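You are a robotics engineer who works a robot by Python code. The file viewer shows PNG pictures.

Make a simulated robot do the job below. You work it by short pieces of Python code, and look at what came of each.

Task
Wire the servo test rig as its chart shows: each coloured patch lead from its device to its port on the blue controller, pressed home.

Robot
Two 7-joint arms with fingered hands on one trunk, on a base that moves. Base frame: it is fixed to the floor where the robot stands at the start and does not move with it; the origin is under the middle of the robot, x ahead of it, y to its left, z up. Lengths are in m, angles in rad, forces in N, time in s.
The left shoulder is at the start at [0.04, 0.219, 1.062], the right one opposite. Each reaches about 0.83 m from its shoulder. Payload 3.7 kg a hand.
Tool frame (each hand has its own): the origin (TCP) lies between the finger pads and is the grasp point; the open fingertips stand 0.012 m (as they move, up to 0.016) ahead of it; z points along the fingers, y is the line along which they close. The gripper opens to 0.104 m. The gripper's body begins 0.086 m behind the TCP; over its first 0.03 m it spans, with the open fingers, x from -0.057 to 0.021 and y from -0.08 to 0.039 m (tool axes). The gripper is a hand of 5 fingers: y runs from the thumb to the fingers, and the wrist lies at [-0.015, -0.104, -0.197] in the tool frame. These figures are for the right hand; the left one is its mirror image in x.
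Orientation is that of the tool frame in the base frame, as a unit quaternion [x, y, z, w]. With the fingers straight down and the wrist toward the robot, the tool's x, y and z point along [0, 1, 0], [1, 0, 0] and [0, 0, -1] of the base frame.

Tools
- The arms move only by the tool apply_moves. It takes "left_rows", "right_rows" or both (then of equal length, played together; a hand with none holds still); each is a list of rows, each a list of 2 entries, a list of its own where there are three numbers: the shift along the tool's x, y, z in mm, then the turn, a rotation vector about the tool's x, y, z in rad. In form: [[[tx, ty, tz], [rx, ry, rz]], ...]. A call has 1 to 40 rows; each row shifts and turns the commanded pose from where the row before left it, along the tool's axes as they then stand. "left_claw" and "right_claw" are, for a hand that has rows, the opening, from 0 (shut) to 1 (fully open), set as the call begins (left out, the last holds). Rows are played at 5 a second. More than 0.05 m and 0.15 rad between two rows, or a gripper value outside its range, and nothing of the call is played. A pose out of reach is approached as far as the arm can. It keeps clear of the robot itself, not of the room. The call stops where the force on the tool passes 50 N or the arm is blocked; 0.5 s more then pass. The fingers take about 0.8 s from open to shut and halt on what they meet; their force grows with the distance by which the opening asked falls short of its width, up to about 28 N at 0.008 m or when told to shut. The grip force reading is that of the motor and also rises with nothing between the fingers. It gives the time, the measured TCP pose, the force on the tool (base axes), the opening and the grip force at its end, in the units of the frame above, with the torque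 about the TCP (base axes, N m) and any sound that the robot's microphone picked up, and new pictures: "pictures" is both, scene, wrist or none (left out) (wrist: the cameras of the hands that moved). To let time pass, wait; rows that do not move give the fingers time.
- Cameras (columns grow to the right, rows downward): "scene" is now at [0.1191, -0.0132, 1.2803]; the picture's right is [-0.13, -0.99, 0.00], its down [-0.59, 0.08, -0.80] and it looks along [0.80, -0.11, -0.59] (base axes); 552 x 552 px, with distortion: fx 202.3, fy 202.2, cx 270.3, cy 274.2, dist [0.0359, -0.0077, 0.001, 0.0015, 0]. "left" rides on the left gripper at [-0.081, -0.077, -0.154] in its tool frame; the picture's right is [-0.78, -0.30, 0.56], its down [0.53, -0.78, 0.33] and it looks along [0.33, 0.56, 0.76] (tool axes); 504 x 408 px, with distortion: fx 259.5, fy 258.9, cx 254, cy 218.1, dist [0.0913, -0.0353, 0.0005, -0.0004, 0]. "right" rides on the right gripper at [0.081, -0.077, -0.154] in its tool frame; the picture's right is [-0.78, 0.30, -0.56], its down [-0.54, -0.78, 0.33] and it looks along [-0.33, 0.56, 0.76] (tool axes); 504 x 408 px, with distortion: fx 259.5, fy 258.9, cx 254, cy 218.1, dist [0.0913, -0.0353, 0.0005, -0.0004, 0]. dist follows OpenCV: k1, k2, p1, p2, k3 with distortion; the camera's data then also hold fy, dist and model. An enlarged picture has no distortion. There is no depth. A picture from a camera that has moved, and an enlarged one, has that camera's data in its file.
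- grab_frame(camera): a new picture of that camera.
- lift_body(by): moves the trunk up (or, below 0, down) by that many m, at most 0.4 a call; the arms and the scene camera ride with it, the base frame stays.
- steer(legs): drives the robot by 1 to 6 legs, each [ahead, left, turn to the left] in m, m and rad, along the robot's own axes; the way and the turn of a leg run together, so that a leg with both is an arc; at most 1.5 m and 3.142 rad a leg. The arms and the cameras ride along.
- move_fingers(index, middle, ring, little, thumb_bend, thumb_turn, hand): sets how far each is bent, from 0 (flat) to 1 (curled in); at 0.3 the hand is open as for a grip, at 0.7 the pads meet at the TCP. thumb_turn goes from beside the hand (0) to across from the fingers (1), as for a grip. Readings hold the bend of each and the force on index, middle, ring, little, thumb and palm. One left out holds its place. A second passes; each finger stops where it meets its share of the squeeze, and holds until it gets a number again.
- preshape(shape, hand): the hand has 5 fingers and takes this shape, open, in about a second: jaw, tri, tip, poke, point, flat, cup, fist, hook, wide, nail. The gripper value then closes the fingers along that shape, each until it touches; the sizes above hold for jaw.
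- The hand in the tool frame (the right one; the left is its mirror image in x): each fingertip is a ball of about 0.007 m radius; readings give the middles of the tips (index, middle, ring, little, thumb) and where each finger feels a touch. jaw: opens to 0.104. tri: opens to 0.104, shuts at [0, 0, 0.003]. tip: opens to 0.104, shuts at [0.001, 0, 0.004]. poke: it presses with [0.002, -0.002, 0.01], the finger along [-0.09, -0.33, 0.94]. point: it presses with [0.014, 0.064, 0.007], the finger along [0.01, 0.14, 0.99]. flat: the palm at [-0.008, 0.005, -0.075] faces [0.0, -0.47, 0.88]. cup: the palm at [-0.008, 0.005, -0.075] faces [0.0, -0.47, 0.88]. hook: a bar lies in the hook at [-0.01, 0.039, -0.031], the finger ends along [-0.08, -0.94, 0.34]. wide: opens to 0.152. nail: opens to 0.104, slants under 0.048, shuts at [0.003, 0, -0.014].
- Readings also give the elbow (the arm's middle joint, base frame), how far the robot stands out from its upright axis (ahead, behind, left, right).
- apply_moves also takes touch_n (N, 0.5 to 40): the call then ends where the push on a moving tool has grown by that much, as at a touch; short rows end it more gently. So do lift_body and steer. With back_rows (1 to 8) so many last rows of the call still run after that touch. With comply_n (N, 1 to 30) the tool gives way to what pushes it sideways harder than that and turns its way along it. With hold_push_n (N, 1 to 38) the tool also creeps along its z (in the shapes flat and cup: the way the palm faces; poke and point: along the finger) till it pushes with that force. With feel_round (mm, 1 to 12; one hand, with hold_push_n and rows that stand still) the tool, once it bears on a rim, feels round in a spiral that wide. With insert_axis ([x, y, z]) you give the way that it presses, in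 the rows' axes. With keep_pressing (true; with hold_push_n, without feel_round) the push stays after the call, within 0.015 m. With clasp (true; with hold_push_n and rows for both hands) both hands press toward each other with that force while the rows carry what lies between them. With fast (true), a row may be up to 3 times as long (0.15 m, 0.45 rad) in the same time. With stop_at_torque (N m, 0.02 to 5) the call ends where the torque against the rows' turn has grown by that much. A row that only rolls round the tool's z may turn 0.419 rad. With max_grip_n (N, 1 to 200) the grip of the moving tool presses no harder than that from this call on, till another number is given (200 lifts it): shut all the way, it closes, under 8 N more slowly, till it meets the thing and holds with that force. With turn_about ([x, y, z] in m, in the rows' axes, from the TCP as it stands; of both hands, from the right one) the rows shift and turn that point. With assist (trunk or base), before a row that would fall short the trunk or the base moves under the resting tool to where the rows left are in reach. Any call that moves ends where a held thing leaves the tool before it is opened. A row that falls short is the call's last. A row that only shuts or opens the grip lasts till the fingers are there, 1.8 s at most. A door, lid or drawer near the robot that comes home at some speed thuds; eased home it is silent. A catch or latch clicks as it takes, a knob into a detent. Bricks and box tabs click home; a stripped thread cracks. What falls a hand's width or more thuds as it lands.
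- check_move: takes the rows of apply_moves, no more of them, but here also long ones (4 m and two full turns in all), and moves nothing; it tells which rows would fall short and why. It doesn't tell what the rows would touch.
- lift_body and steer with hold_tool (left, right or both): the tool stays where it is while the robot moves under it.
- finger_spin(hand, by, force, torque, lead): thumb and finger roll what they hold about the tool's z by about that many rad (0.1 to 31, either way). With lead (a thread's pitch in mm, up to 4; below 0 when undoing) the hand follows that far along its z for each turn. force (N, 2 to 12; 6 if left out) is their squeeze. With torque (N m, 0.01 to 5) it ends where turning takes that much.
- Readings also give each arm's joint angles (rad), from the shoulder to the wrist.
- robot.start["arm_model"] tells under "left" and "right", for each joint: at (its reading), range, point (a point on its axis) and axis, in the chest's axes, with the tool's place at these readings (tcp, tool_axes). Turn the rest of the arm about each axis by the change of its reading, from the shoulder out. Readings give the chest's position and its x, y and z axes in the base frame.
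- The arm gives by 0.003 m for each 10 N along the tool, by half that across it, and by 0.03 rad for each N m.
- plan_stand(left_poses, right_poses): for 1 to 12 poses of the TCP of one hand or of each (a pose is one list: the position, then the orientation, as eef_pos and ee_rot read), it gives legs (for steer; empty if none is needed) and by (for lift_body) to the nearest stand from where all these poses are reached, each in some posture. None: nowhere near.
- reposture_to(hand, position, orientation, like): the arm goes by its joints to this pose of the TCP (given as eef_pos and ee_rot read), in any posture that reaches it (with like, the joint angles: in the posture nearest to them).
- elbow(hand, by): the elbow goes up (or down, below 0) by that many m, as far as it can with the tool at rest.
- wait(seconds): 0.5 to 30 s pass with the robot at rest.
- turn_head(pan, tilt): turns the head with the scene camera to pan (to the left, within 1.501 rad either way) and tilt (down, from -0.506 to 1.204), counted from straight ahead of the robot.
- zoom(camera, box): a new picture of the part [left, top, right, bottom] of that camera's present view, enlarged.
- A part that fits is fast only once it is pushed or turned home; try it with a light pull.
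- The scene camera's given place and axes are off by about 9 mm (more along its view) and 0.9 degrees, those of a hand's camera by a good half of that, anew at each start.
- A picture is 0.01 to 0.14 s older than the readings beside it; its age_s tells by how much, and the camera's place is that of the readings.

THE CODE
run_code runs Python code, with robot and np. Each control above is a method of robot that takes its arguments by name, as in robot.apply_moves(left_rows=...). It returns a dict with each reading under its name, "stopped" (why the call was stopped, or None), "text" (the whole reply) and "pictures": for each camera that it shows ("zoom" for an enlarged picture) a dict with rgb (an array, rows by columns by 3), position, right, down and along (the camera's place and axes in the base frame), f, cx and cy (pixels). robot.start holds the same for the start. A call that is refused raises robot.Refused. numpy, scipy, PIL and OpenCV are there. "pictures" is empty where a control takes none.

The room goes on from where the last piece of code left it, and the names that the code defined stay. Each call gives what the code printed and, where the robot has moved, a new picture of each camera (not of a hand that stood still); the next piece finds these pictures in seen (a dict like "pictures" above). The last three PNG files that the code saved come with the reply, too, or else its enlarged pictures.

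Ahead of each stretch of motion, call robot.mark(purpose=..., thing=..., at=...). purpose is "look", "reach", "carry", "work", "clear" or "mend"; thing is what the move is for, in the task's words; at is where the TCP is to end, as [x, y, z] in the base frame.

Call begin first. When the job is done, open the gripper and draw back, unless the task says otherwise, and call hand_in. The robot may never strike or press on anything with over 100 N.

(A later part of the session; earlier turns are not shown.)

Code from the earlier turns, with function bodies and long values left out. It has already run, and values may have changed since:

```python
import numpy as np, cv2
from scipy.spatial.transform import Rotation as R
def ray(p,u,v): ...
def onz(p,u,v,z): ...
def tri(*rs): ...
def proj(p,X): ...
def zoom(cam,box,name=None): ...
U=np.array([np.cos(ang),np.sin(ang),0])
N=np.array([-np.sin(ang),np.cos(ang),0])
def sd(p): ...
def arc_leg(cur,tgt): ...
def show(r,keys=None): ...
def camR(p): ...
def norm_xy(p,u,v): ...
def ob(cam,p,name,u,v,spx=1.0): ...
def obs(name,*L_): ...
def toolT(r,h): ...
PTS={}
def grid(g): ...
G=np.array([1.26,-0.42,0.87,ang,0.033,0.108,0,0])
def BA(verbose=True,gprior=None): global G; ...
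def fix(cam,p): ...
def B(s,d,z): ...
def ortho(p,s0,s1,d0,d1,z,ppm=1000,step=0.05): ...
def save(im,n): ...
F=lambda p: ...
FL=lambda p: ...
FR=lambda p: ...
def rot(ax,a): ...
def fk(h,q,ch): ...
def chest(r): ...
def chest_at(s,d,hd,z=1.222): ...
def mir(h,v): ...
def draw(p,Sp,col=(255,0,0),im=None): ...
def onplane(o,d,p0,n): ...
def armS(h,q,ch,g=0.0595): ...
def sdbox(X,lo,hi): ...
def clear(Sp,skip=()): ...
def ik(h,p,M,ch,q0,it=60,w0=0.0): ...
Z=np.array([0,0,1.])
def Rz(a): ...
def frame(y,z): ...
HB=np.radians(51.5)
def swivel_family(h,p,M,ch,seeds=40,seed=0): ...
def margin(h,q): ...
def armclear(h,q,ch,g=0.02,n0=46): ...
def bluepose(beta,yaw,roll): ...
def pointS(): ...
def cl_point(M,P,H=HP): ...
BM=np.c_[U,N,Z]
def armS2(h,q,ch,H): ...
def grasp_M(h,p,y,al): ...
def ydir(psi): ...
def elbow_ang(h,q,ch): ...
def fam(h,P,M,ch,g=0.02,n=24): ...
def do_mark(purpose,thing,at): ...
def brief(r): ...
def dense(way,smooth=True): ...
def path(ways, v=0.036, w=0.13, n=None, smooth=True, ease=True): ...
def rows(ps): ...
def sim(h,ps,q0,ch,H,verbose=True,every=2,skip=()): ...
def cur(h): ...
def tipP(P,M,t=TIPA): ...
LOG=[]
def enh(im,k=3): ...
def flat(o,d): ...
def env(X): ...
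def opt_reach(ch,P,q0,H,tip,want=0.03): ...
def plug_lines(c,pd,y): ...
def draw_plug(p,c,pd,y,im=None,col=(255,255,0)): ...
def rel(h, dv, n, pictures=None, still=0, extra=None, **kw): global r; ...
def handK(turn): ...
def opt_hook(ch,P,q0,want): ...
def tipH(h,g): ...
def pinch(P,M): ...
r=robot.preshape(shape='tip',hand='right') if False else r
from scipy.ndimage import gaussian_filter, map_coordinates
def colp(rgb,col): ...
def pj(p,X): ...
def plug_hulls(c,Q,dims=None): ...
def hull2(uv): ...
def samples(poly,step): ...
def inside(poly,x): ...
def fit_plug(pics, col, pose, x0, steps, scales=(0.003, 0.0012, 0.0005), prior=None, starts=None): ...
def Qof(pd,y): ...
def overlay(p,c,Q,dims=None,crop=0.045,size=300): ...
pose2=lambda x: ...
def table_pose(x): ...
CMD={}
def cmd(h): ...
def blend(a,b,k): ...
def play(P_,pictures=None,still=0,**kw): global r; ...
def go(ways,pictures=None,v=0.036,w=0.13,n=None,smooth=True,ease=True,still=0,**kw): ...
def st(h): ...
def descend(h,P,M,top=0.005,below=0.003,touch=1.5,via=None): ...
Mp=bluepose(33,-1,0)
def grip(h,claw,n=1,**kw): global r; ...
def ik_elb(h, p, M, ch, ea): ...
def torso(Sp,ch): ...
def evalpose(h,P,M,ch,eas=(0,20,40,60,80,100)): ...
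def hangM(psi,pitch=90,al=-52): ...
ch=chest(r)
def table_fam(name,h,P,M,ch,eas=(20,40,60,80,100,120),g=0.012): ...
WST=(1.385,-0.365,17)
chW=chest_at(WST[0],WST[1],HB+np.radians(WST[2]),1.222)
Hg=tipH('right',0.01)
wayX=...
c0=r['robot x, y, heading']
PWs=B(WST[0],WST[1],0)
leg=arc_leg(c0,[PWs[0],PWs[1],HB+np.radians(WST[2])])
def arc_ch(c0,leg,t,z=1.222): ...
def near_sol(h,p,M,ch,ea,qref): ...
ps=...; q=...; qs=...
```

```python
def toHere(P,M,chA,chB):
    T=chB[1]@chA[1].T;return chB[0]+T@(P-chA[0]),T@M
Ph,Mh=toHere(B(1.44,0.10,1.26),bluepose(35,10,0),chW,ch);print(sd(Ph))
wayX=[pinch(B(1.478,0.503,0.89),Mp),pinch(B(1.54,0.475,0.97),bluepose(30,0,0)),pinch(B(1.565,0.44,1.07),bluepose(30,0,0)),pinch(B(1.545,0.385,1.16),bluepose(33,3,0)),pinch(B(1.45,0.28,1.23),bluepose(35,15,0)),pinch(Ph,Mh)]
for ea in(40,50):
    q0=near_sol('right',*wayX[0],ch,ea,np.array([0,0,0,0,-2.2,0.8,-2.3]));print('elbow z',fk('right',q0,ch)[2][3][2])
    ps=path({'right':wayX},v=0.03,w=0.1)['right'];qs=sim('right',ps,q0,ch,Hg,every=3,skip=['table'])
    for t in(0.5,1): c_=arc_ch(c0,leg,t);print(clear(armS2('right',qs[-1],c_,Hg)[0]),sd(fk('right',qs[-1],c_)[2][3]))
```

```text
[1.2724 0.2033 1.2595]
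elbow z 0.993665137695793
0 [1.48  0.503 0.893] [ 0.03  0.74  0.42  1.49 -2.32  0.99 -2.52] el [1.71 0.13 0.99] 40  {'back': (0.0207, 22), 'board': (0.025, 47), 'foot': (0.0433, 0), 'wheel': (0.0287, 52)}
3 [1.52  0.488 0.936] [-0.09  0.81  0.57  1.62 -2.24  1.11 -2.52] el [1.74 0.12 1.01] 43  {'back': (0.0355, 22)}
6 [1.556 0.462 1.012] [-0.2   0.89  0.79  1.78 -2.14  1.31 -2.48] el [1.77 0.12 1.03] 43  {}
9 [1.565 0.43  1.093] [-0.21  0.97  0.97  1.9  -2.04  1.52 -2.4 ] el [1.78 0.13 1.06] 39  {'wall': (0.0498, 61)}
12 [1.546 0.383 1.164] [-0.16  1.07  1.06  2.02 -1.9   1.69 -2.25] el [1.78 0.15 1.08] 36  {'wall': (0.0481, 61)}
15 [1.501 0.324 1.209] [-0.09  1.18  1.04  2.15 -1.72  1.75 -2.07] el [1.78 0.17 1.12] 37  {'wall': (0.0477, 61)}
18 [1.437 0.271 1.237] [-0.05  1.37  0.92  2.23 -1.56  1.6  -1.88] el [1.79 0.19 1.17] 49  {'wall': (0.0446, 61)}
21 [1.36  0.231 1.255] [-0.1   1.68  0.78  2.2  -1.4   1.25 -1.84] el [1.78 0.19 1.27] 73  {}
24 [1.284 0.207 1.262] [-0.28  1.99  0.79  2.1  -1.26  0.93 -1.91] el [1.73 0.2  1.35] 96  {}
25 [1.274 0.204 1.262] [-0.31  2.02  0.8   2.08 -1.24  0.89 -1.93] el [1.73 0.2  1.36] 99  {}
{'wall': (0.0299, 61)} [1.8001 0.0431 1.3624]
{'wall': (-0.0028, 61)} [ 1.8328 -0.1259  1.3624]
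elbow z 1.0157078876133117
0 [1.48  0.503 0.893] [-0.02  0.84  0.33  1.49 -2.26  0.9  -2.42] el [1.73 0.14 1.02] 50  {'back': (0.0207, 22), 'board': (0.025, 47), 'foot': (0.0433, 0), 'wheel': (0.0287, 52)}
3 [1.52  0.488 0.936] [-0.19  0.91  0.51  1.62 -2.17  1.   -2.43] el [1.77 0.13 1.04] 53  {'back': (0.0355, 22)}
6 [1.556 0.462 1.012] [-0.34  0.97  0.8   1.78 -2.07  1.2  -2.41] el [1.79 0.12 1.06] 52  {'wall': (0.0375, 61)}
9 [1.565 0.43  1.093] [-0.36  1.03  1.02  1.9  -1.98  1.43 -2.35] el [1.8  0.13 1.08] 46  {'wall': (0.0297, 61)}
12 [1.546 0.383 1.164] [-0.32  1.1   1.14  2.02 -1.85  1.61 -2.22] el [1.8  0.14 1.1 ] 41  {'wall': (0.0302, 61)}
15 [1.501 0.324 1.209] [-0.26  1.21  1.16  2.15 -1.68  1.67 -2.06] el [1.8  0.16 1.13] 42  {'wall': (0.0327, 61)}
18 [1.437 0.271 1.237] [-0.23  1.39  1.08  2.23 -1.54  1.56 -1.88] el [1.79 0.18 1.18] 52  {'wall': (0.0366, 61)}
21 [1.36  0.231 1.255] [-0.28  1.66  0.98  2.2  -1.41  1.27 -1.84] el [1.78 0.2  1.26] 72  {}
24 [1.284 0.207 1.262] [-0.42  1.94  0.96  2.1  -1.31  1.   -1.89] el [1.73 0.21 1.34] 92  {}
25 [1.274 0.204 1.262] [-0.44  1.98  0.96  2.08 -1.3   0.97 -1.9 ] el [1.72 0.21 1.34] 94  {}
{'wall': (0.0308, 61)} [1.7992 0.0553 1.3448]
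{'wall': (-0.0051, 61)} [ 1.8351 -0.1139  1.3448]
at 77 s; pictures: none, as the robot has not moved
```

```python
q0=near_sol('right',*wayX[0],ch,42,np.array([0,0,0,0,-2.2,0.8,-2.3]))
wayX=[pinch(B(1.478,0.503,0.89),Mp),pinch(B(1.54,0.475,0.97),bluepose(30,0,0)),pinch(B(1.565,0.44,1.07),bluepose(30,0,0)),pinch(B(1.555,0.385,1.17),bluepose(35,3,0))]
ps=path({'right':wayX},v=0.03,w=0.1)['right'];qs=sim('right',ps,q0,ch,Hg,verbose=False);qa=qs[-1];print(qa)
for be,ya in((35,10),(45,10),(45,-10)):
  Ph,Mh=toHere(B(1.44,0.11,1.25),bluepose(be,ya,0),chW,ch)
  for ea in(40,55):
    qb=near_sol('right',*pinch(Ph,Mh),ch,ea,qa);print(be,ya,ea,np.round(qb,2),'W elbow',sd(fk('right',qb,chW)[2][3]))
    print('    ',[np.round(sd(fk('right',qa+(qb-qa)*t,ch)[0]),2).tolist() for t in(0.25,0.5,0.75)],min(min([v[0] for v in clear(armS2('right',qa+(qb-qa)*t,ch,Hg)[0]).values()]+[1]) for t in np.linspace(0,1,9)))
```

```text
[-0.1858  1.0669  1.1222  1.9903 -1.8647  1.6896 -2.2649]
35 10 40 [ 1.2   0.84 -0.31  2.07 -1.78  1.78 -1.9 ] W elbow [1.745  0.0022 1.162 ]
     [[1.47, 0.36, 1.17], [1.39, 0.33, 1.19], [1.32, 0.27, 1.22]] 0.0444
35 10 55 [ 1.36  1.04 -0.59  2.07 -1.66  1.55 -1.86] W elbow [ 1.7893 -0.0234  1.203 ]
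     [[1.45, 0.36, 1.19], [1.37, 0.32, 1.21], [1.3, 0.26, 1.24]] 0.0444
45 10 40 [ 1.04  0.91 -0.21  2.1  -1.72  1.6  -1.86] W elbow [ 1.7675 -0.019   1.1403]
     [[1.47, 0.37, 1.18], [1.39, 0.33, 1.2], [1.32, 0.28, 1.23]] 0.0444
45 10 55 [ 1.18  1.12 -0.47  2.1  -1.61  1.36 -1.84] W elbow [ 1.8102 -0.0455  1.1835]
     [[1.45, 0.36, 1.19], [1.37, 0.32, 1.22], [1.31, 0.27, 1.24]] 0.0444
45 -10 40 [ 1.11  0.83 -0.25  2.28 -2.01  1.84 -1.48] W elbow [ 1.7432 -0.0016  1.1435]
     [[1.47, 0.36, 1.17], [1.39, 0.33, 1.19], [1.32, 0.27, 1.22]] 0.0444
45 -10 55 [ 1.25  1.04 -0.5   2.28 -1.9   1.61 -1.39] W elbow [ 1.7916 -0.0273  1.1868]
     [[1.46, 0.36, 1.19], [1.37, 0.32, 1.21], [1.31, 0.26, 1.24]] 0.0444
at 77 s; pictures: none, as the robot has not moved
```

```python
wayX=[pinch(B(1.478,0.503,0.89),Mp),pinch(B(1.54,0.475,0.97),bluepose(30,0,0)),pinch(B(1.57,0.44,1.07),bluepose(32,0,0)),pinch(B(1.56,0.375,1.155),bluepose(38,8,0)),pinch(B(1.50,0.27,1.21),bluepose(45,20,0))]
ps=path({'right':wayX},v=0.03,w=0.1)['right'];qs=sim('right',ps,q0,ch,Hg,every=3,skip=['table']);qa=qs[-1]
Ph,Mh=toHere(B(1.44,0.11,1.25),bluepose(42,8,0),chW,ch);qb=near_sol('right',*pinch(Ph,Mh),ch,40,qa)
print([np.round(sd(fk('right',qa+(qb-qa)*t,ch)[0]),2).tolist() for t in(0.25,0.5,0.75,1)],min(min([v[0] for v in clear(armS2('right',qa+(qb-qa)*t,ch,Hg)[0]).values()]+[1]) for t in np.linspace(0,1,9)))
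do_mark('carry','blue lead',Ph)
go({'right':[wayX[0]]},v=0.012);st('right');print(r['right_elbow'])
w1=zoom('right',[205,225,305,306],'a.png')
```

```text
0 [1.48  0.503 0.893] [ 0.02  0.76  0.4   1.49 -2.31  0.98 -2.5 ] el [1.71 0.13 1.  ] 42  {'back': (0.0207, 22), 'board': (0.025, 47), 'foot': (0.0433, 0), 'wheel': (0.0287, 52)}
3 [1.519 0.488 0.935] [-0.11  0.83  0.55  1.62 -2.23  1.08 -2.5 ] el [1.75 0.12 1.01] 45  {'back': (0.0351, 22)}
6 [1.556 0.464 1.007] [-0.23  0.89  0.79  1.76 -2.12  1.27 -2.48] el [1.77 0.12 1.04] 45  {}
9 [1.571 0.434 1.084] [-0.25  0.95  1.    1.87 -2.    1.47 -2.43] el [1.78 0.12 1.05] 40  {'wall': (0.0462, 61)}
12 [1.563 0.383 1.151] [-0.22  0.99  1.15  1.96 -1.81  1.65 -2.39] el [1.78 0.13 1.07] 33  {'wall': (0.0455, 61)}
15 [1.535 0.317 1.195] [-0.16  1.02  1.22  2.09 -1.61  1.75 -2.25] el [1.78 0.14 1.07] 28  {'wall': (0.0492, 61)}
18 [1.502 0.271 1.212] [-0.12  1.03  1.2   2.2  -1.49  1.74 -2.12] el [1.78 0.15 1.08] 27  {}
[[1.44, 0.27, 1.21], [1.38, 0.26, 1.22], [1.32, 0.24, 1.24], [1.27, 0.21, 1.25]] 1
right off by [ 0.0001  0.0023 -0.0024] 0.003
t 78.3 right pinch [1.4781 0.5053 0.8876] F [-0.5  0.3 -0.1] ff [6.0, 0.0, 0.0, 0.0, 6.0, 0.0] open 0.0058 grip 5.2 {'right_touch': [[0.0017, 0.0049, 0.0044], None, None, None, [0.0009, -0.006, 0.0033]]}
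[1.7607, -0.6301, 1.1912]
at 78 s; pictures: scene, right, a.png
```

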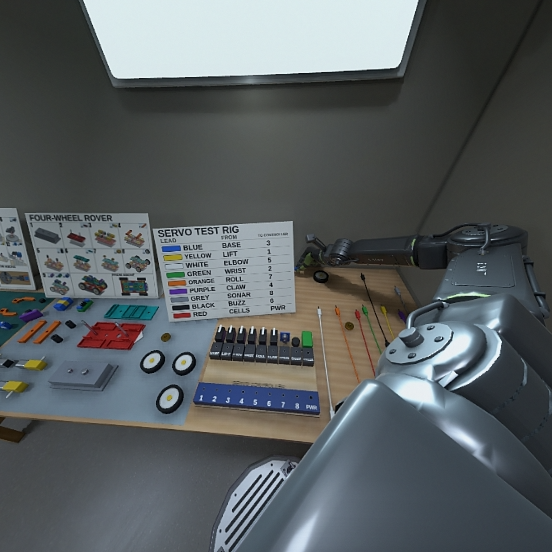

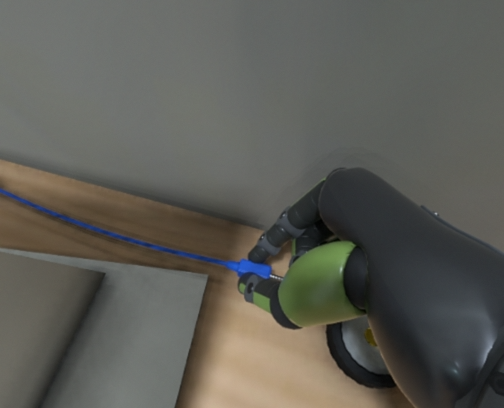

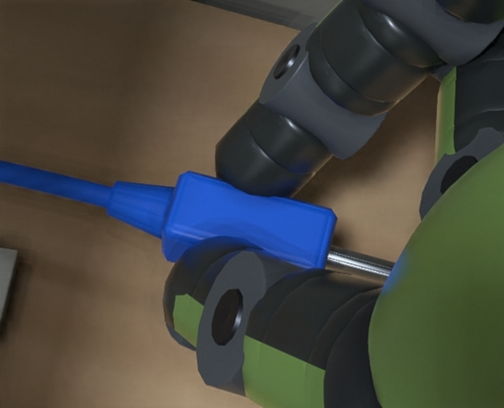

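```python
r=robot.elbow(hand='right',by=-0.19);CMD.pop('right',None);st('right');ch=chest(r);print(r['right_joint angles'],sd(np.array(r['right_elbow'])),elbow_ang('right',r['right_joint angles'],ch))
ps=path({'right':[cur('right')]+wayX[1:]},v=0.025,w=0.1)['right'];qs=sim('right',ps,r['right_joint angles'],ch,Hg,every=3,skip=['table'])
```

```text
t 80.6 right pinch [1.4778 0.5048 0.8876] F [ 0.4 -0.3  0.3] ff [5.9, 0.1, 0.1, 0.0, 6.0, 0.1] open 0.006 grip 5.4 {'right_touch': [[0.0009, 0.0054, 0.0036], None, None, None, [0.0004, -0.0063, 0.0031]]}
[0.005, 0.775, 0.38, 1.497, -2.293, 0.955, -2.478] [1.7202 0.1343 1.0045] 44.141763425852545
0 [1.479 0.505 0.89 ] [ 0.    0.77  0.38  1.5  -2.3   0.95 -2.48] el [1.72 0.13 1.  ] 44  {'back': (0.0189, 22), 'board': (0.024, 47), 'foot': (0.0416, 0), 'wheel': (0.0262, 52)}
3 [1.512 0.492 0.926] [-0.11  0.83  0.51  1.61 -2.23  1.04 -2.47] el [1.75 0.12 1.02] 47  {'back': (0.0316, 22), 'wheel': (0.0474, 12)}
6 [1.547 0.471 0.985] [-0.24  0.89  0.72  1.75 -2.14  1.2  -2.46] el [1.77 0.12 1.04] 47  {}
9 [1.569 0.45  1.05 ] [-0.29  0.93  0.93  1.84 -2.05  1.37 -2.44] el [1.79 0.12 1.05] 44  {'wall': (0.0433, 61)}
12 [1.569 0.415 1.113] [-0.28  0.98  1.08  1.91 -1.91  1.53 -2.41] el [1.79 0.13 1.06] 38  {'wall': (0.0399, 61)}
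15 [1.559 0.366 1.164] [-0.24  1.    1.2   2.   -1.74  1.68 -2.35] el [1.79 0.13 1.07] 32  {'wall': (0.0411, 61)}
18 [1.53  0.31  1.199] [-0.19  1.02  1.24  2.11 -1.57  1.74 -2.22] el [1.78 0.14 1.08] 29  {'wall': (0.0444, 61)}
21 [1.502 0.271 1.212] [-0.16  1.04  1.23  2.22 -1.47  1.72 -2.11] el [1.78 0.15 1.08] 28  {'wall': (0.0469, 61)}
at 81 s; pictures: scene
```

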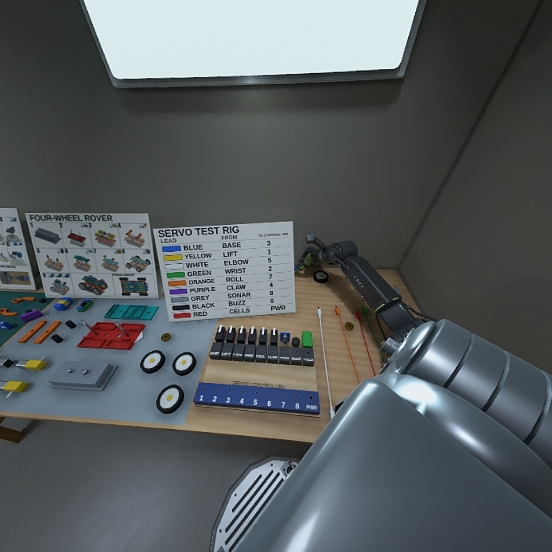

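```python
go({'right':wayX[1:4]},v=0.022,w=0.1);st('right');print(r['right_joint angles'],sd(np.array(r['right_elbow'])))
w2=zoom('scene',[250,150,400,300],'a.png')
```

```text
t 84.4 right pinch [1.5596 0.3739 1.1551] F [ 0.1 -0.   0.6] ff [5.5, 0.0, 0.0, 0.1, 5.4, 0.0] open 0.0058 grip 5.8 {'right_touch': [[0.001, 0.0044, 0.0051], None, None, None, [0.0008, -0.0055, 0.0033]]}
[-0.232, 0.995, 1.187, 1.99, -1.778, 1.665, -2.365] [1.7886 0.1319 1.0686]
at 85 s; pictures: scene, right, a.png
```

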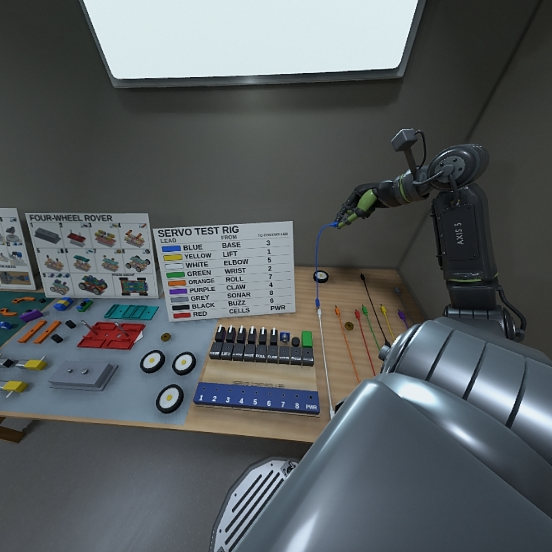

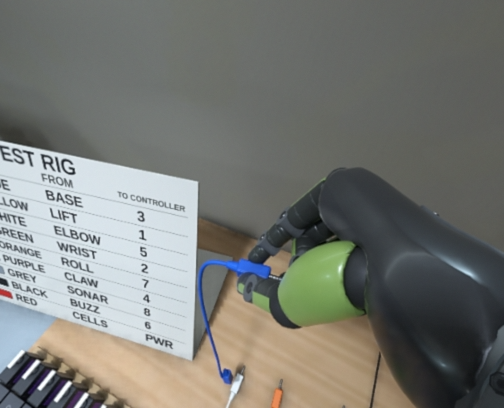

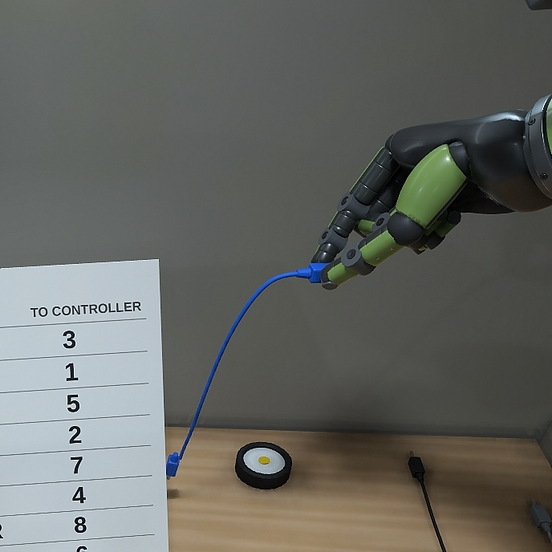

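```python
def blob(p,col,vmin=0):
    C=colp(p['rgb'],col)>0.5;C[:vmin]=0;dt=cv2.distanceTransform(C.astype(np.uint8),cv2.DIST_L2,3);dt=gaussian_filter(dt,2);v,u=np.unravel_index(dt.argmax(),dt.shape);return u,v,dt.max()
out=[]
for i in range(14):
    g=robot.zoom(camera='scene',box=[280,250,360,330]);p=g['pictures']['zoom'];u,v,m=blob(p,'blue');out.append((g.get('time'),np.round(sd(onz(F(p),u,v,0.90))[:2],3).tolist(),round(m,1)))
print(out);save(p['rgb'],'a.png')
```

```text
[(None, [1.493, 0.388], np.float32(10.0)), (None, [1.496, 0.382], np.float32(10.1)), (None, [1.497, 0.377], np.float32(10.1)), (None, [1.498, 0.376], np.float32(10.2)), (None, [1.499, 0.374], np.float32(10.3)), (None, [1.5, 0.368], np.float32(10.6)), (None, [1.501, 0.368], np.float32(10.6)), (None, [1.501, 0.367], np.float32(10.7)), (None, [1.501, 0.367], np.float32(10.7)), (None, [1.501, 0.367], np.float32(10.7)), (None, [1.501, 0.367], np.float32(10.7)), (None, [1.501, 0.367], np.float32(10.7)), (None, [1.501, 0.367], np.float32(10.7)), (None, [1.501, 0.367], np.float32(10.7))]
at 92 s; pictures: a.png
```

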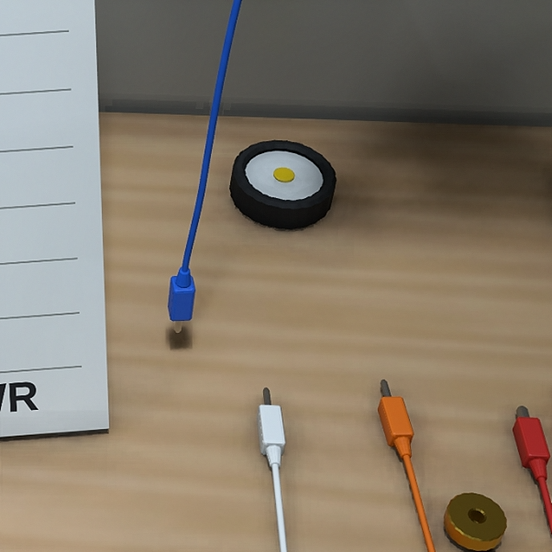

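```python
go({'right':[pinch(B(1.52,0.26,1.215),bluepose(45,18,0))]},v=0.025,w=0.1);ch=chest(r);qa=np.array(r['right_joint angles']);print(qa,sd(np.array(r['right_elbow'])))
Ph,Mh=toHere(B(1.45,0.10,1.26),bluepose(42,8,0),chW,ch);qb=near_sol('right',*pinch(Ph,Mh),ch,40,qa)
def repose(h,pose,q):
    global r
    r=robot.reposture_to(hand=h,position=[float(x) for x in pose[0]],orientation=[float(x) for x in R.from_matrix(pose[1]).as_quat()],like=[float(x) for x in q]);CMD[h]=pose;LOG.append(r)
    print('reposed',r['stopped'],np.round(q,2),r[h+'_joint angles'],'elb',sd(np.array(r[h+'_elbow'])),np.round(cur(h)[0]-pose[0],4))
repose('right',pinch(Ph,Mh),qb);st('right')
for t in(0.5,1): c_=arc_ch(c0,leg,t);print(clear(armS2('right',r['right_joint angles'],c_,Hg)[0]),clear(armS('left',r['left_joint angles'],c_)))
```

```text
[-0.211  1.026  1.351  2.232 -1.438  1.768 -2.093] [1.7889 0.1387 1.0788]
reposed None [ 1.12  0.93 -0.23  2.12 -1.71  1.67 -1.81] [1.276, 1.14, -0.492, 2.128, -1.585, 1.445, -1.794] elb [1.67   0.2561 1.1963] [-0.0005 -0.0005  0.0012]
t 97.5 right pinch [1.2833 0.208  1.2619] F [-0.3  0.2 -0.3] ff [5.6, 0.0, 0.0, 0.0, 5.6, 0.0] open 0.0052 grip 5.6 {'right_touch': [[0.0001, 0.004, 0.0036], None, None, None, [0.0007, -0.0062, 0.0028]]}
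{} {}
{'wall': (0.0158, 61)} {}
at 98 s; pictures: scene, right
```

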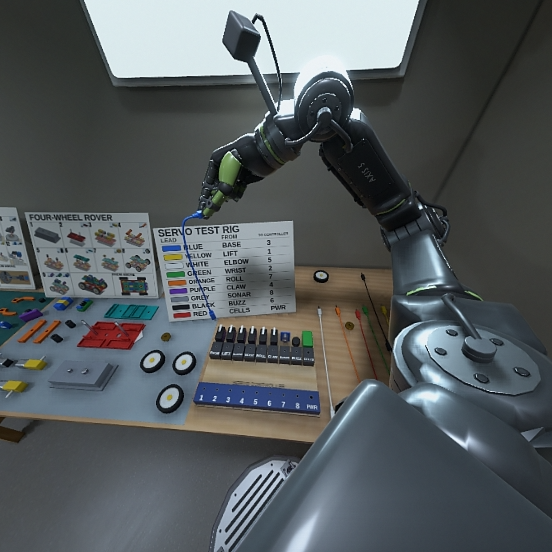

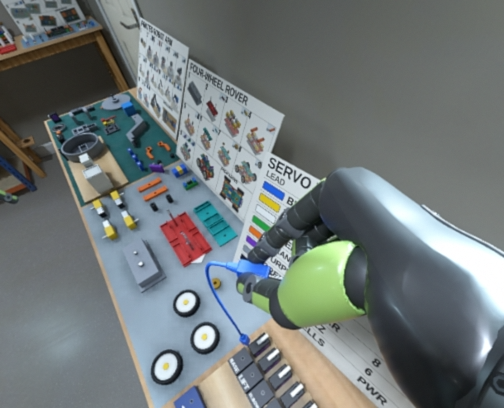

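```python
r=robot.elbow(hand='right',by=-0.07);print(r['right_joint angles'])
WST=(1.375,-0.365,17);PWs=B(WST[0],WST[1],0);c0=r['robot x, y, heading'];leg=arc_leg(c0,[PWs[0],PWs[1],HB+np.radians(WST[2])])
c_=arc_ch(c0,leg,1);print(leg,clear(armS2('right',r['right_joint angles'],c_,Hg)[0]))
do_mark('carry','blue lead',B(1.44,0.10,1.26))
r=robot.steer(legs=[leg]);CMD.clear()
r=robot.turn_head(pan=-0.30,tilt=0.80);brief(r)
```

```text
[1.089, 0.74, -0.065, 2.128, -1.803, 1.888, -1.847]
[-0.07486182420756693, 0.13870676858198744, -0.5134494623838843] {}
t 105.0 stopped None {'right_touch': [[0.0008, 0.0035, 0.0043], None, None, None, [0.0022, -0.0069, 0.0033]]}
left tcp [0.9677 0.0622 1.1259] F [1.3, -1.1, 0.2] open 0.1024 ff [0.0, 0.0, 0.0, 0.0, 0.1, 0.0] q [1.035, 0.656, -0.396, 1.855, 0.785, -1.911, 0.515] elb [ 0.9083 -0.2264  1.1049]
right tcp [1.4437 0.0997 1.2638] F [0.0, 0.0, 0.4] open 0.0037 ff [5.3, 0.1, 0.1, 0.0, 5.3, 0.0] q [1.089, 0.742, -0.066, 2.128, -1.803, 1.887, -1.847] elb [1.7143 0.0061 1.1307]
base [ 1.3737 -0.3711] 16.8 chest z 1.22
at 105 s; pictures: scene, right, left
```

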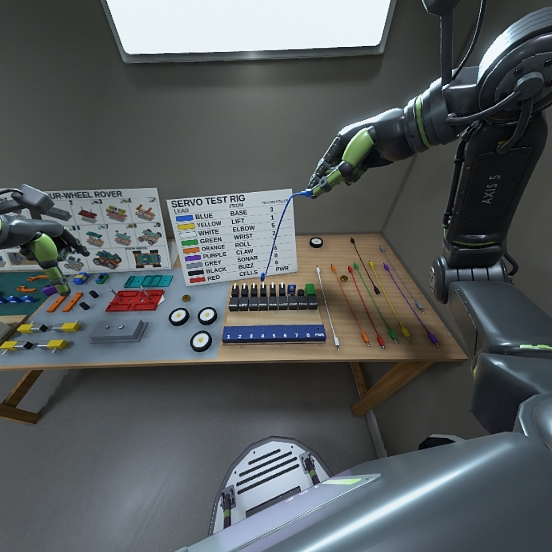

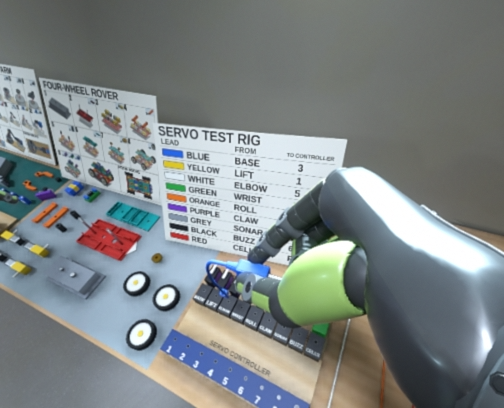

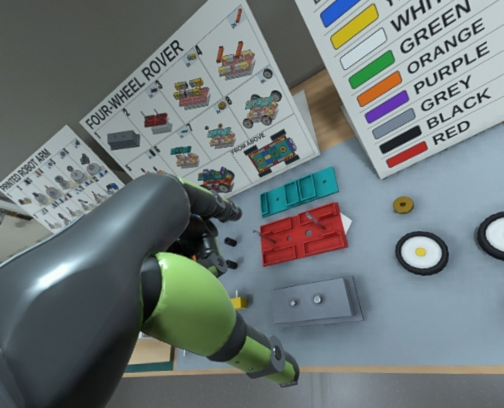

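```python
w1=zoom('right',[195,225,305,314],'a.png')
y1=zoom('scene',[215,250,335,370],'b.png')
y2=zoom('right',[155,250,345,404],'c.png')
print(r['right_fingertips'])
```

```text
[[0.0011, 0.0095, 0.0045], [-0.008, -0.0037, -0.0577], [-0.0253, -0.0042, -0.0648], [-0.0364, -0.006, -0.0696], [0.0019, -0.0126, 0.0032]]
at 110 s; pictures: a.png, b.png, c.png
```

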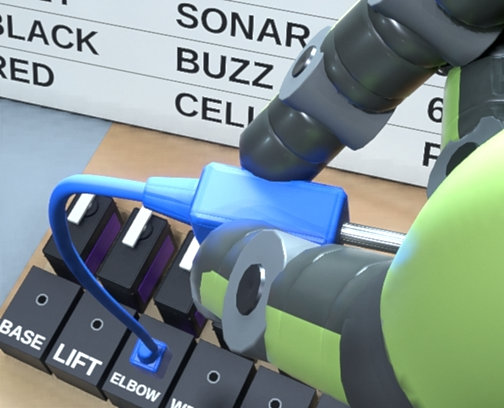

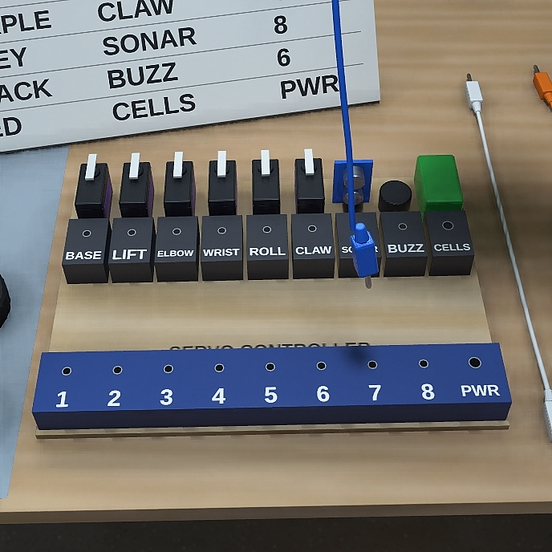

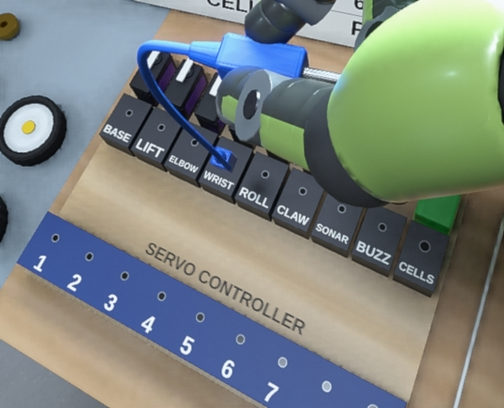

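```python
def sock(n): return grid(G)[n]
def find_sock(p,X,search=0.004):
    # centre of the ring near X, by point symmetry in a rectified patch; returns pixel, world point, quality
    ppm=6000;h_=int((search+0.005)*ppm);g=np.arange(-h_,h_+1)/ppm;ss,dd=np.meshgrid(g,g)
    uv=pj(p,X+ss.reshape(-1,1)*U+dd.reshape(-1,1)*N)
    if uv.min()<0 or uv[:,0].max()>p['rgb'].shape[1]-1 or uv[:,1].max()>p['rgb'].shape[0]-1: return None
    I=map_coordinates(p['rgb'][...,:2].astype(float).mean(2),uv.T[::-1],order=1).reshape(ss.shape).astype(np.float32)
    k=int(0.0045*ppm);gg=np.arange(-k,k+1)/ppm;rr=np.hypot(*np.meshgrid(gg,gg));best=None
    for r0 in(0.0023,0.0026,0.0029,0.0035):
        T=np.exp(-((rr-r0)/0.0005)**2)-0.5*(rr<r0-0.0006);m=cv2.matchTemplate(I,T.astype(np.float32),cv2.TM_CCOEFF_NORMED)
        if best is None or m.max()>best[0].max(): best=(m,r0)
    m,r0=best;j,i=np.unravel_index(m.argmax(),m.shape);Y=X+g[i+k]*U+g[j+k]*N
    return pj(p,Y[None])[0],Y,float(m.max()),r0
def add_socks(cam,p,names=None,minq=0.6):
    o=[]
    for n_ in names or list(grid(G)):
        f_=find_sock(fix(cam,p),sock(n_))
        if f_ and f_[2]>minq: ob(cam,p,n_,*f_[0],0.6);o.append((n_,np.round(1000*BM.T@(f_[1]-sock(n_)),1)[:2].tolist(),round(f_[2],2),f_[3]))
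    return o
print(add_socks('scene',y1));print(add_socks('right',y2))
# the index tip as the right camera sees it
BA()
for k in('ctl0','ctl8','dev0','dev8'): print(k,sd(PTS[k]))
def zoom_at(cam,X,half=0.04,name=None,base=None):
    # enlarged picture round the world point X
    p=fix(cam,base or robot.grab_frame(camera=cam)['pictures'][cam]);u=proj(p,X)[0];k=half*p['f']/((X-p['position'])@p['along']);H_,W_=p['rgb'].shape[:2]
    k=max(k,H_/12);kx=k*W_/H_;x0=np.clip(u[0]-kx,0,W_-2*kx);y0=np.clip(u[1]-k,0,H_-2*k)
    return fix(cam,zoom(cam,[x0,y0,x0+2*kx,y0+2*k],name))
def hang_pose(x):
    pd=-Z+x[3]*U+x[4]*N;return B(*x[:3]),Qof(pd,ydir(x[5]))
Xb=B(1.39,0.09,1.005);pa=zoom_at('scene',Xb,0.04);pb=zoom_at('right',Xb,0.03);save(np.hstack([pa['rgb'][:408],pb['rgb']]),'a.png')
```

```text
[('ctl0', [-0.2, 0.2], 0.95, 0.0026), ('dev0', [-0.3, 0.3], 0.93, 0.0026), ('ctl1', [-0.2, 0.2], 0.96, 0.0026), ('dev1', [-0.3, 0.5], 0.93, 0.0026), ('ctl2', [-0.2, 0.2], 0.95, 0.0026), ('dev2', [-0.3, 0.3], 0.93, 0.0026), ('ctl3', [-0.2, 0.2], 0.95, 0.0026), ('dev3', [-0.3, 0.5], 0.93, 0.0026), ('ctl4', [-0.2, 0.2], 0.95, 0.0026), ('dev4', [-0.3, 0.5], 0.94, 0.0026), ('ctl5', [-0.2, 0.3], 0.95, 0.0026), ('dev5', [-0.3, 0.5], 0.94, 0.0026), ('ctl6', [-0.2, 0.3], 0.95, 0.0026), ('ctl7', [-0.2, 0.3], 0.95, 0.0026), ('dev7', [-0.2, 0.5], 0.92, 0.0026), ('ctl8', [-0.2, 0.5], 0.94, 0.0035), ('dev8', [-0.2, 0.7], 0.93, 0.0035)]
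[('ctl0', [0.3, -0.7], 0.91, 0.0026), ('dev0', [-0.0, -1.0], 0.86, 0.0026), ('ctl1', [0.3, -0.5], 0.91, 0.0026), ('dev1', [-0.0, -1.0], 0.88, 0.0026), ('ctl2', [0.3, -0.5], 0.92, 0.0026), ('ctl3', [0.3, -0.5], 0.93, 0.0026), ('ctl4', [0.2, -0.5], 0.91, 0.0026), ('dev4', [-0.0, -0.8], 0.88, 0.0026), ('ctl5', [0.2, -0.5], 0.72, 0.0026), ('dev5', [-0.0, -0.8], 0.91, 0.0026), ('dev6', [-0.0, -0.8], 0.91, 0.0026), ('dev7', [-0.0, -0.7], 0.91, 0.0026), ('dev8', [-0.0, -0.8], 0.92, 0.0035)]
rms 0.38245699638794584 G [ 1.2544 -0.4151  0.8805 -0.6741  0.0319  0.1079 -0.0002 -0.0001] sg [0.0005 0.0004 0.0004 0.0011 0.     0.0002 0.0004 0.0002]
scene [-0.0013  0.0062  0.0184  0.0152 -0.0133  0.0201] [0.001  0.0011 0.0006 0.0016 0.0011 0.0007]
left [ 0.002  -0.0028  0.0051  0.0049 -0.0004  0.0007] [0.0014 0.0015 0.0021 0.0038 0.0044 0.0039]
right [-0.0021 -0.0017  0.0014 -0.0033 -0.002  -0.0016] [0.0012 0.0006 0.0005 0.0013 0.0016 0.001 ]
[]
ctl0 [1.2401 0.054  0.8805]
ctl8 [1.4955 0.0534 0.8805]
dev0 [1.2402 0.1619 0.8802]
dev8 [1.4956 0.1614 0.8802]
at 114 s; pictures: a.png
```

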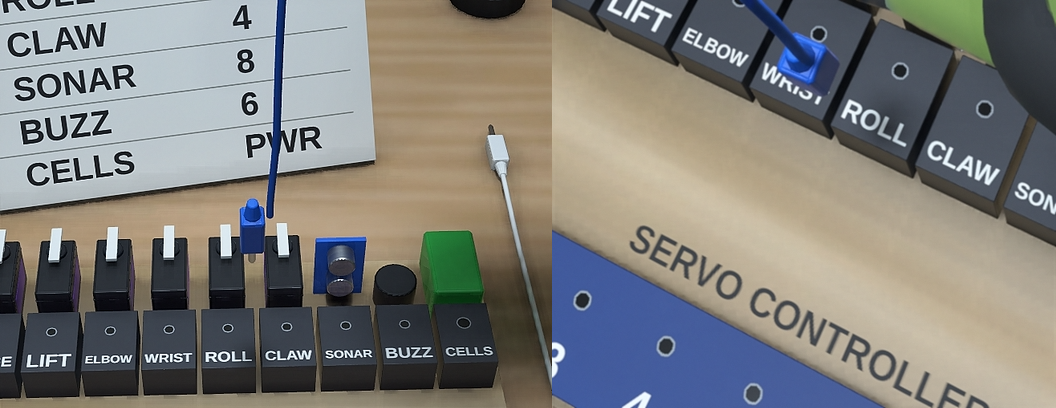

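```python
out=[];ims=[]
for i in range(16):
    p=zoom('scene',[240,240,340,340]);C=colp(p['rgb'],'blue')*(p['rgb'][...,2]>110)>0.5;C[340:]=0;dt=gaussian_filter(cv2.distanceTransform(C.astype(np.uint8),cv2.DIST_L2,3),1.5)
    ims.append(p['rgb'][130:400:2,100:400:2])
save(np.vstack([np.hstack(ims[:8]),np.hstack(ims[8:])]),'a.png')
```

```text
at 121 s; pictures: a.png
```

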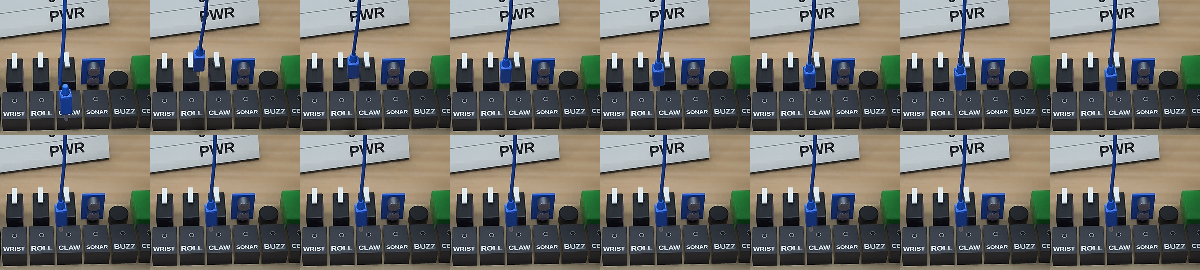

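```python
def blobs(p,col,X,rad=0.03):
    # centre of the thickest patch of that colour near X
    C=colp(p['rgb'],col)>0.5;dt=gaussian_filter(cv2.distanceTransform(C.astype(np.uint8),cv2.DIST_L2,3),2)
    u=pj(p,X[None])[0];k=p['f']/((X-p['position'])@p['along']);yy,xx=np.mgrid[:C.shape[0],:C.shape[1]]
    dt=dt*(np.hypot(xx-u[0],yy-u[1])<rad*k);v,u=np.unravel_index(dt.argmax(),dt.shape);return u,v
def fit_hang(pics,col,X,yaws=(0,22,45,67),name='a.png',tri0=True,rad=0.03,tilt=0.08):
    if tri0: X,e=tri(*[ray(p,*blobs(p,col,X,rad)) for p in pics])
    x0=np.r_[sd(X),0,0,0];pr=lambda x:0.5*((x[3]/tilt)**2+(x[4]/tilt)**2)
    x,_=fit_plug(pics,col,hang_pose,x0,[.003,.003,.003,.05,.05,15],scales=(0.003,),prior=pr)
    x,sc=fit_plug(pics,col,hang_pose,x,[.003,.003,.003,.08,.08,20],scales=(0.001,0.0005),prior=pr,starts=[np.r_[x[:5],y_] for y_ in yaws])
    x[5]=(x[5]+45)%90-45
    if name: save(np.hstack([overlay(p,*hang_pose(x),crop=0.035,size=260) for p in pics]),name)
    print('hanging',col,np.round(x,4),'score %.0f'%sc);return x
Xb=B(1.39,0.10,1.005);pa=zoom_at('scene',Xb,0.04);pb=zoom_at('right',Xb,0.03)
xb=fit_hang([pa,pb],'blue',Xb,rad=0.02)
```

```text
hanging blue [1.3868 0.0942 0.9978 0.0028 0.0206 5.713 ] score 31
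at 121 s; pictures: a.png
```

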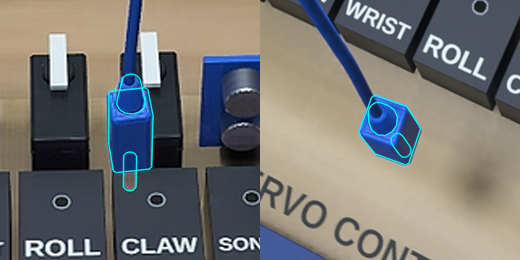

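```python
ch=chest(r);AL=-50;UP=0.003
def take_pose(h,x,psi0,al=AL,back=0.0):
    c,Q=hang_pose(x);yaw=x[5]+90*round((psi0-x[5])/90);M=grasp_M(h,Q[:,0],ydir(yaw),al);lat=-M[:,2]*[1,1,0];lat/=np.linalg.norm(lat)
    return pinch(c-Q[:,0]*UP+lat*back,M)
Hl=tipH('left',0.024);Hg=tipH('right',0.01)
def mutual(Sa,Sb): 
    d=np.linalg.norm(Sa[:,None,:3]-Sb[None,:,:3],axis=2)-Sa[:,None,3]-Sb[None,:,3];i,j=np.unravel_index(d.argmin(),d.shape);return round(float(d.min()),3),int(i),int(j)
w_pre=take_pose('left',xb,0,back=0.035);w_mid=blend(cur('left'),w_pre,0.65);w_mid=(w_mid[0]-0.02*N+0.01*Z,w_mid[1])
ps=path({'left':[cur('left'),w_mid,w_pre]})['left'];qs=sim('left',ps,r['left_joint angles'],ch,Hl,every=2)
print(len(ps),[round(torso(armS2('left',q,ch,Hl)[0][np.r_[:50,60:72]],ch).min(),3) for q in qs[::3]],mutual(armS2('left',qs[-1],ch,Hl)[0],armS2('right',r['right_joint angles'],ch,Hg)[0]))
print(robot.check_move(left_rows=rows(ps))['text'])
```

```text
0 [0.968 0.062 1.126] [ 1.03  0.66 -0.4   1.85  0.79 -1.91  0.52] el [ 0.91 -0.22  1.11] 40  {}
2 [0.998 0.056 1.12 ] [ 0.99  0.65 -0.42  1.98  0.79 -1.88  0.49] el [ 0.91 -0.23  1.1 ] 41  {}
4 [1.054 0.048 1.108] [ 0.94  0.63 -0.49  2.15  0.76 -1.82  0.43] el [ 0.92 -0.23  1.08] 44  {}
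6 [1.11  0.043 1.094] [ 0.91  0.59 -0.6   2.28  0.69 -1.74  0.35] el [ 0.93 -0.22  1.07] 47  {}
8 [1.165 0.04  1.079] [ 0.89  0.53 -0.74  2.35  0.59 -1.66  0.25] el [ 0.94 -0.22  1.06] 50  {}
10 [1.221 0.039 1.062] [ 0.89  0.47 -0.9   2.37  0.49 -1.56  0.13] el [ 0.96 -0.21  1.05] 52  {}
12 [1.276 0.04  1.045] [ 0.89  0.4  -1.05  2.34  0.4  -1.45 -0.  ] el [ 0.98 -0.19  1.04] 53  {}
14 [1.332 0.046 1.025] [ 0.91  0.32 -1.19  2.25  0.36 -1.31 -0.16] el [ 1.   -0.18  1.04] 55  {}
16 [1.381 0.055 1.007] [ 0.95  0.24 -1.3   2.13  0.36 -1.17 -0.3 ] el [ 1.02 -0.16  1.04] 58  {}
17 [1.39  0.057 1.003] [ 0.96  0.22 -1.32  2.11  0.36 -1.14 -0.33] el [ 1.03 -0.16  1.04] 58  {}
18 [np.float64(0.182), np.float64(0.177), np.float64(0.141), np.float64(0.096), np.float64(0.068), np.float64(0.071)] (0.165, 33, 0)
every row is in reach
left fingertips at the last pose, as now bent (base frame): [[1.422, -0.537, 1.001], [1.352, -0.532, 1.04], [1.352, -0.527, 1.057], [1.352, -0.526, 1.07], [1.323, -0.475, 1.002]]
at 121 s; pictures: scene
```

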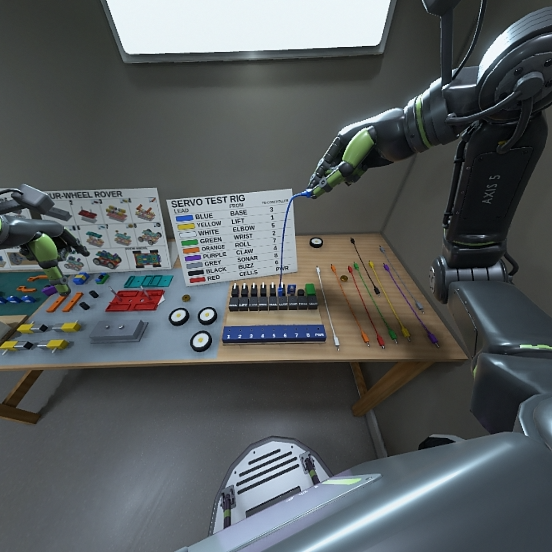

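```python
do_mark('reach','blue lead',take_pose('left',xb,0)[0])
go({'left':[w_mid,w_pre]},left_claw=0.32);st('left');print(r['left_fingertips'],r['left_joint angles'])
Xb=B(*xb[:3]);pa=zoom_at('scene',Xb,0.04);pb=zoom_at('right',Xb,0.03);pc=zoom_at('left',Xb,0.045)
save(np.hstack([overlay(p,*hang_pose(xb),crop=0.04,size=330) for p in(pa,pb,pc)]),'a.png')
```

```text
left off by [ 0.0007 -0.002  -0.0017] 0.003
t 125.1 left pinch [1.3908 0.0573 0.9991] F [-0.8  0.9 -0.9] ff [0.0, 0.0, 0.0, 0.0, 0.0, 0.0] open 0.0327 grip 0.0 {}
[[0.0001, 0.0232, 0.0041], [0.0087, -0.004, -0.0466], [0.0245, -0.0074, -0.0554], [0.0367, -0.0079, -0.062], [0.0002, -0.0245, 0.0027]] [0.991, 0.236, -1.361, 2.11, 0.36, -1.126, -0.29]
at 125 s; pictures: scene, left, a.png
```

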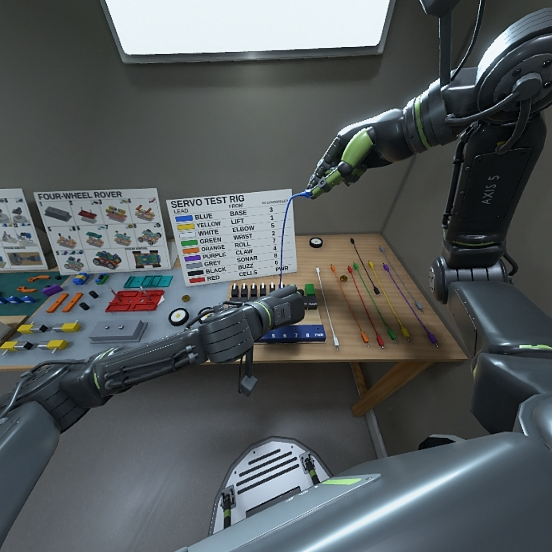

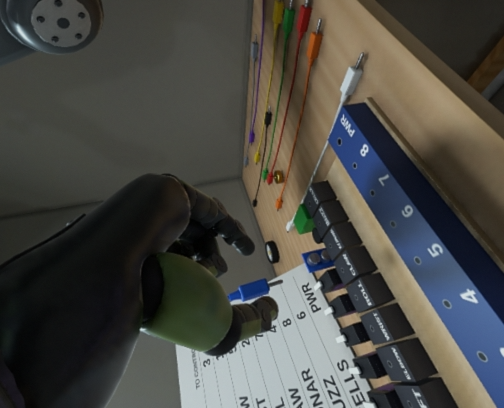

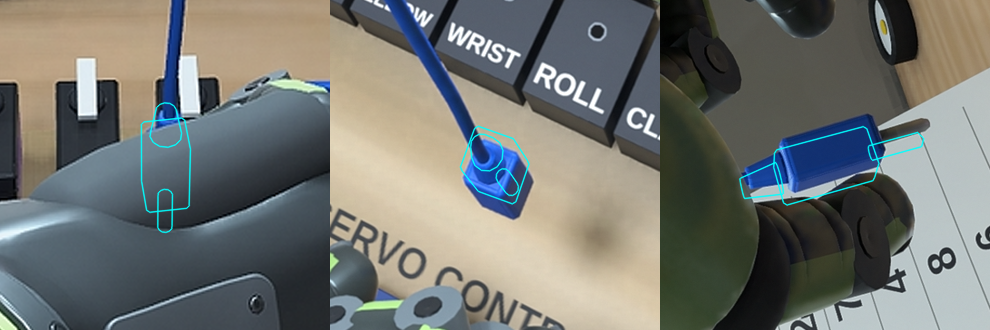

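```python
print(add_socks('left',zoom('left',[300,100,504,265])));print(add_socks('left',zoom('left',[320,250,504,399])))
BA()
pb=zoom_at('right',Xb,0.03);pc=zoom_at('left',Xb,0.035)
xb=fit_hang([pb,pc],'blue',Xb,rad=0.015)
p,M=cur('left');pz=zoom('left',[190,210,310,330]);save(draw(fix('left',pz),[np.r_[p+M@r['left_fingertips'][k],0.007] for k in(0,4)]),'b.png')
```

```text
[('ctl5', [1.0, -2.2], 0.93, 0.0026), ('ctl6', [0.8, -2.2], 0.93, 0.0026), ('dev6', [1.3, -2.8], 0.89, 0.0026), ('ctl7', [0.7, -2.0], 0.97, 0.0026), ('dev7', [1.2, -2.5], 0.87, 0.0026), ('ctl8', [0.7, -1.8], 0.97, 0.0035), ('dev8', [1.2, -2.3], 0.89, 0.0035)]
[('ctl2', [1.8, -2.5], 0.92, 0.0026), ('dev2', [2.0, -3.7], 0.92, 0.0026), ('ctl3', [1.3, -2.5], 0.93, 0.0026), ('dev3', [1.7, -3.5], 0.87, 0.0026), ('dev4', [1.5, -3.2], 0.87, 0.0026), ('dev5', [1.3, -3.0], 0.92, 0.0026)]
rms 0.432354837635762 G [ 1.2538 -0.416   0.8801 -0.6743  0.032   0.1081 -0.0003  0.    ] sg [0.0004 0.0003 0.0004 0.0011 0.     0.0002 0.0003 0.0001]
scene [-0.0016  0.007   0.0176  0.0151 -0.0125  0.0197] [0.0009 0.001  0.0006 0.0014 0.0011 0.0007]
left [ 0.0011 -0.0021  0.0044  0.0042  0.0018  0.0029] [0.0008 0.0006 0.0006 0.0014 0.0022 0.0014]
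right [-0.003  -0.0016  0.0007 -0.0049 -0.0005 -0.0018] [0.0009 0.0006 0.0005 0.001  0.0014 0.001 ]
[]
hanging blue [1.3877 0.0908 0.9971 0.0298 0.0073 1.694 ] score 34
at 125 s; pictures: a.png, b.png
```

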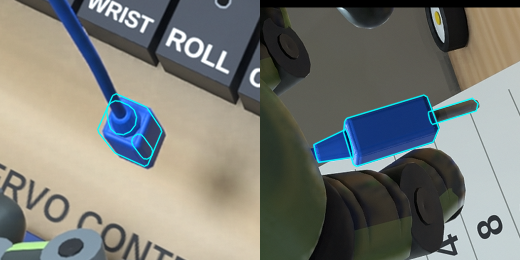

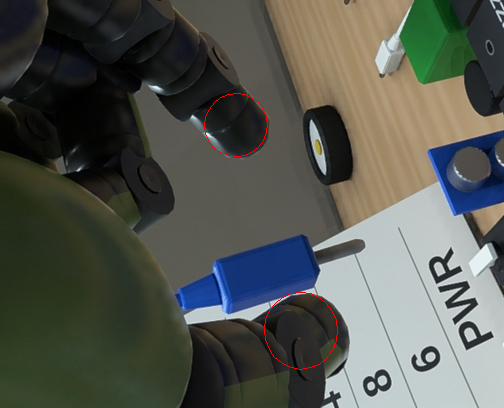

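```python
xb[1]=0.092;xb[3:5]=0.01
go({'left':[take_pose('left',xb,0)]},v=0.012,still=2);st('left')
def look_hang(col,x,n=1,cams=('right','left')):
    o=[]
    for i in range(n):
        Xb=B(*x[:3]);pics=[zoom_at(c,Xb,0.035) for c in cams];o.append(fit_hang(pics,col,Xb,rad=0.012,yaws=(x[5],x[5]+30,x[5]-30)))
    return np.mean(o,0)
xb=look_hang('blue',xb,2);p,M=cur('left');print('plug centre in tool',M.T@(B(*xb[:3])-p))
```

```text
left off by [-0.0009 -0.0016  0.0014] 0.002
t 126.5 left pinch [1.3868 0.0904 1.0015] F [-0.6  0.1 -0.3] ff [0.1, 0.0, 0.0, 0.0, 0.0, 0.1] open 0.0327 grip 0.1 {'left_mean force': [-0.35, 0.28, -0.17]}
hanging blue [ 1.3885  0.0896  0.9978  0.0288  0.0072 -0.3953] score 26
hanging blue [ 1.3885  0.0896  0.9978  0.0284  0.0079 -0.3311] score 26
plug centre in tool [-0.0034  0.0017  0.0047]
at 127 s; pictures: scene, left, a.png
```

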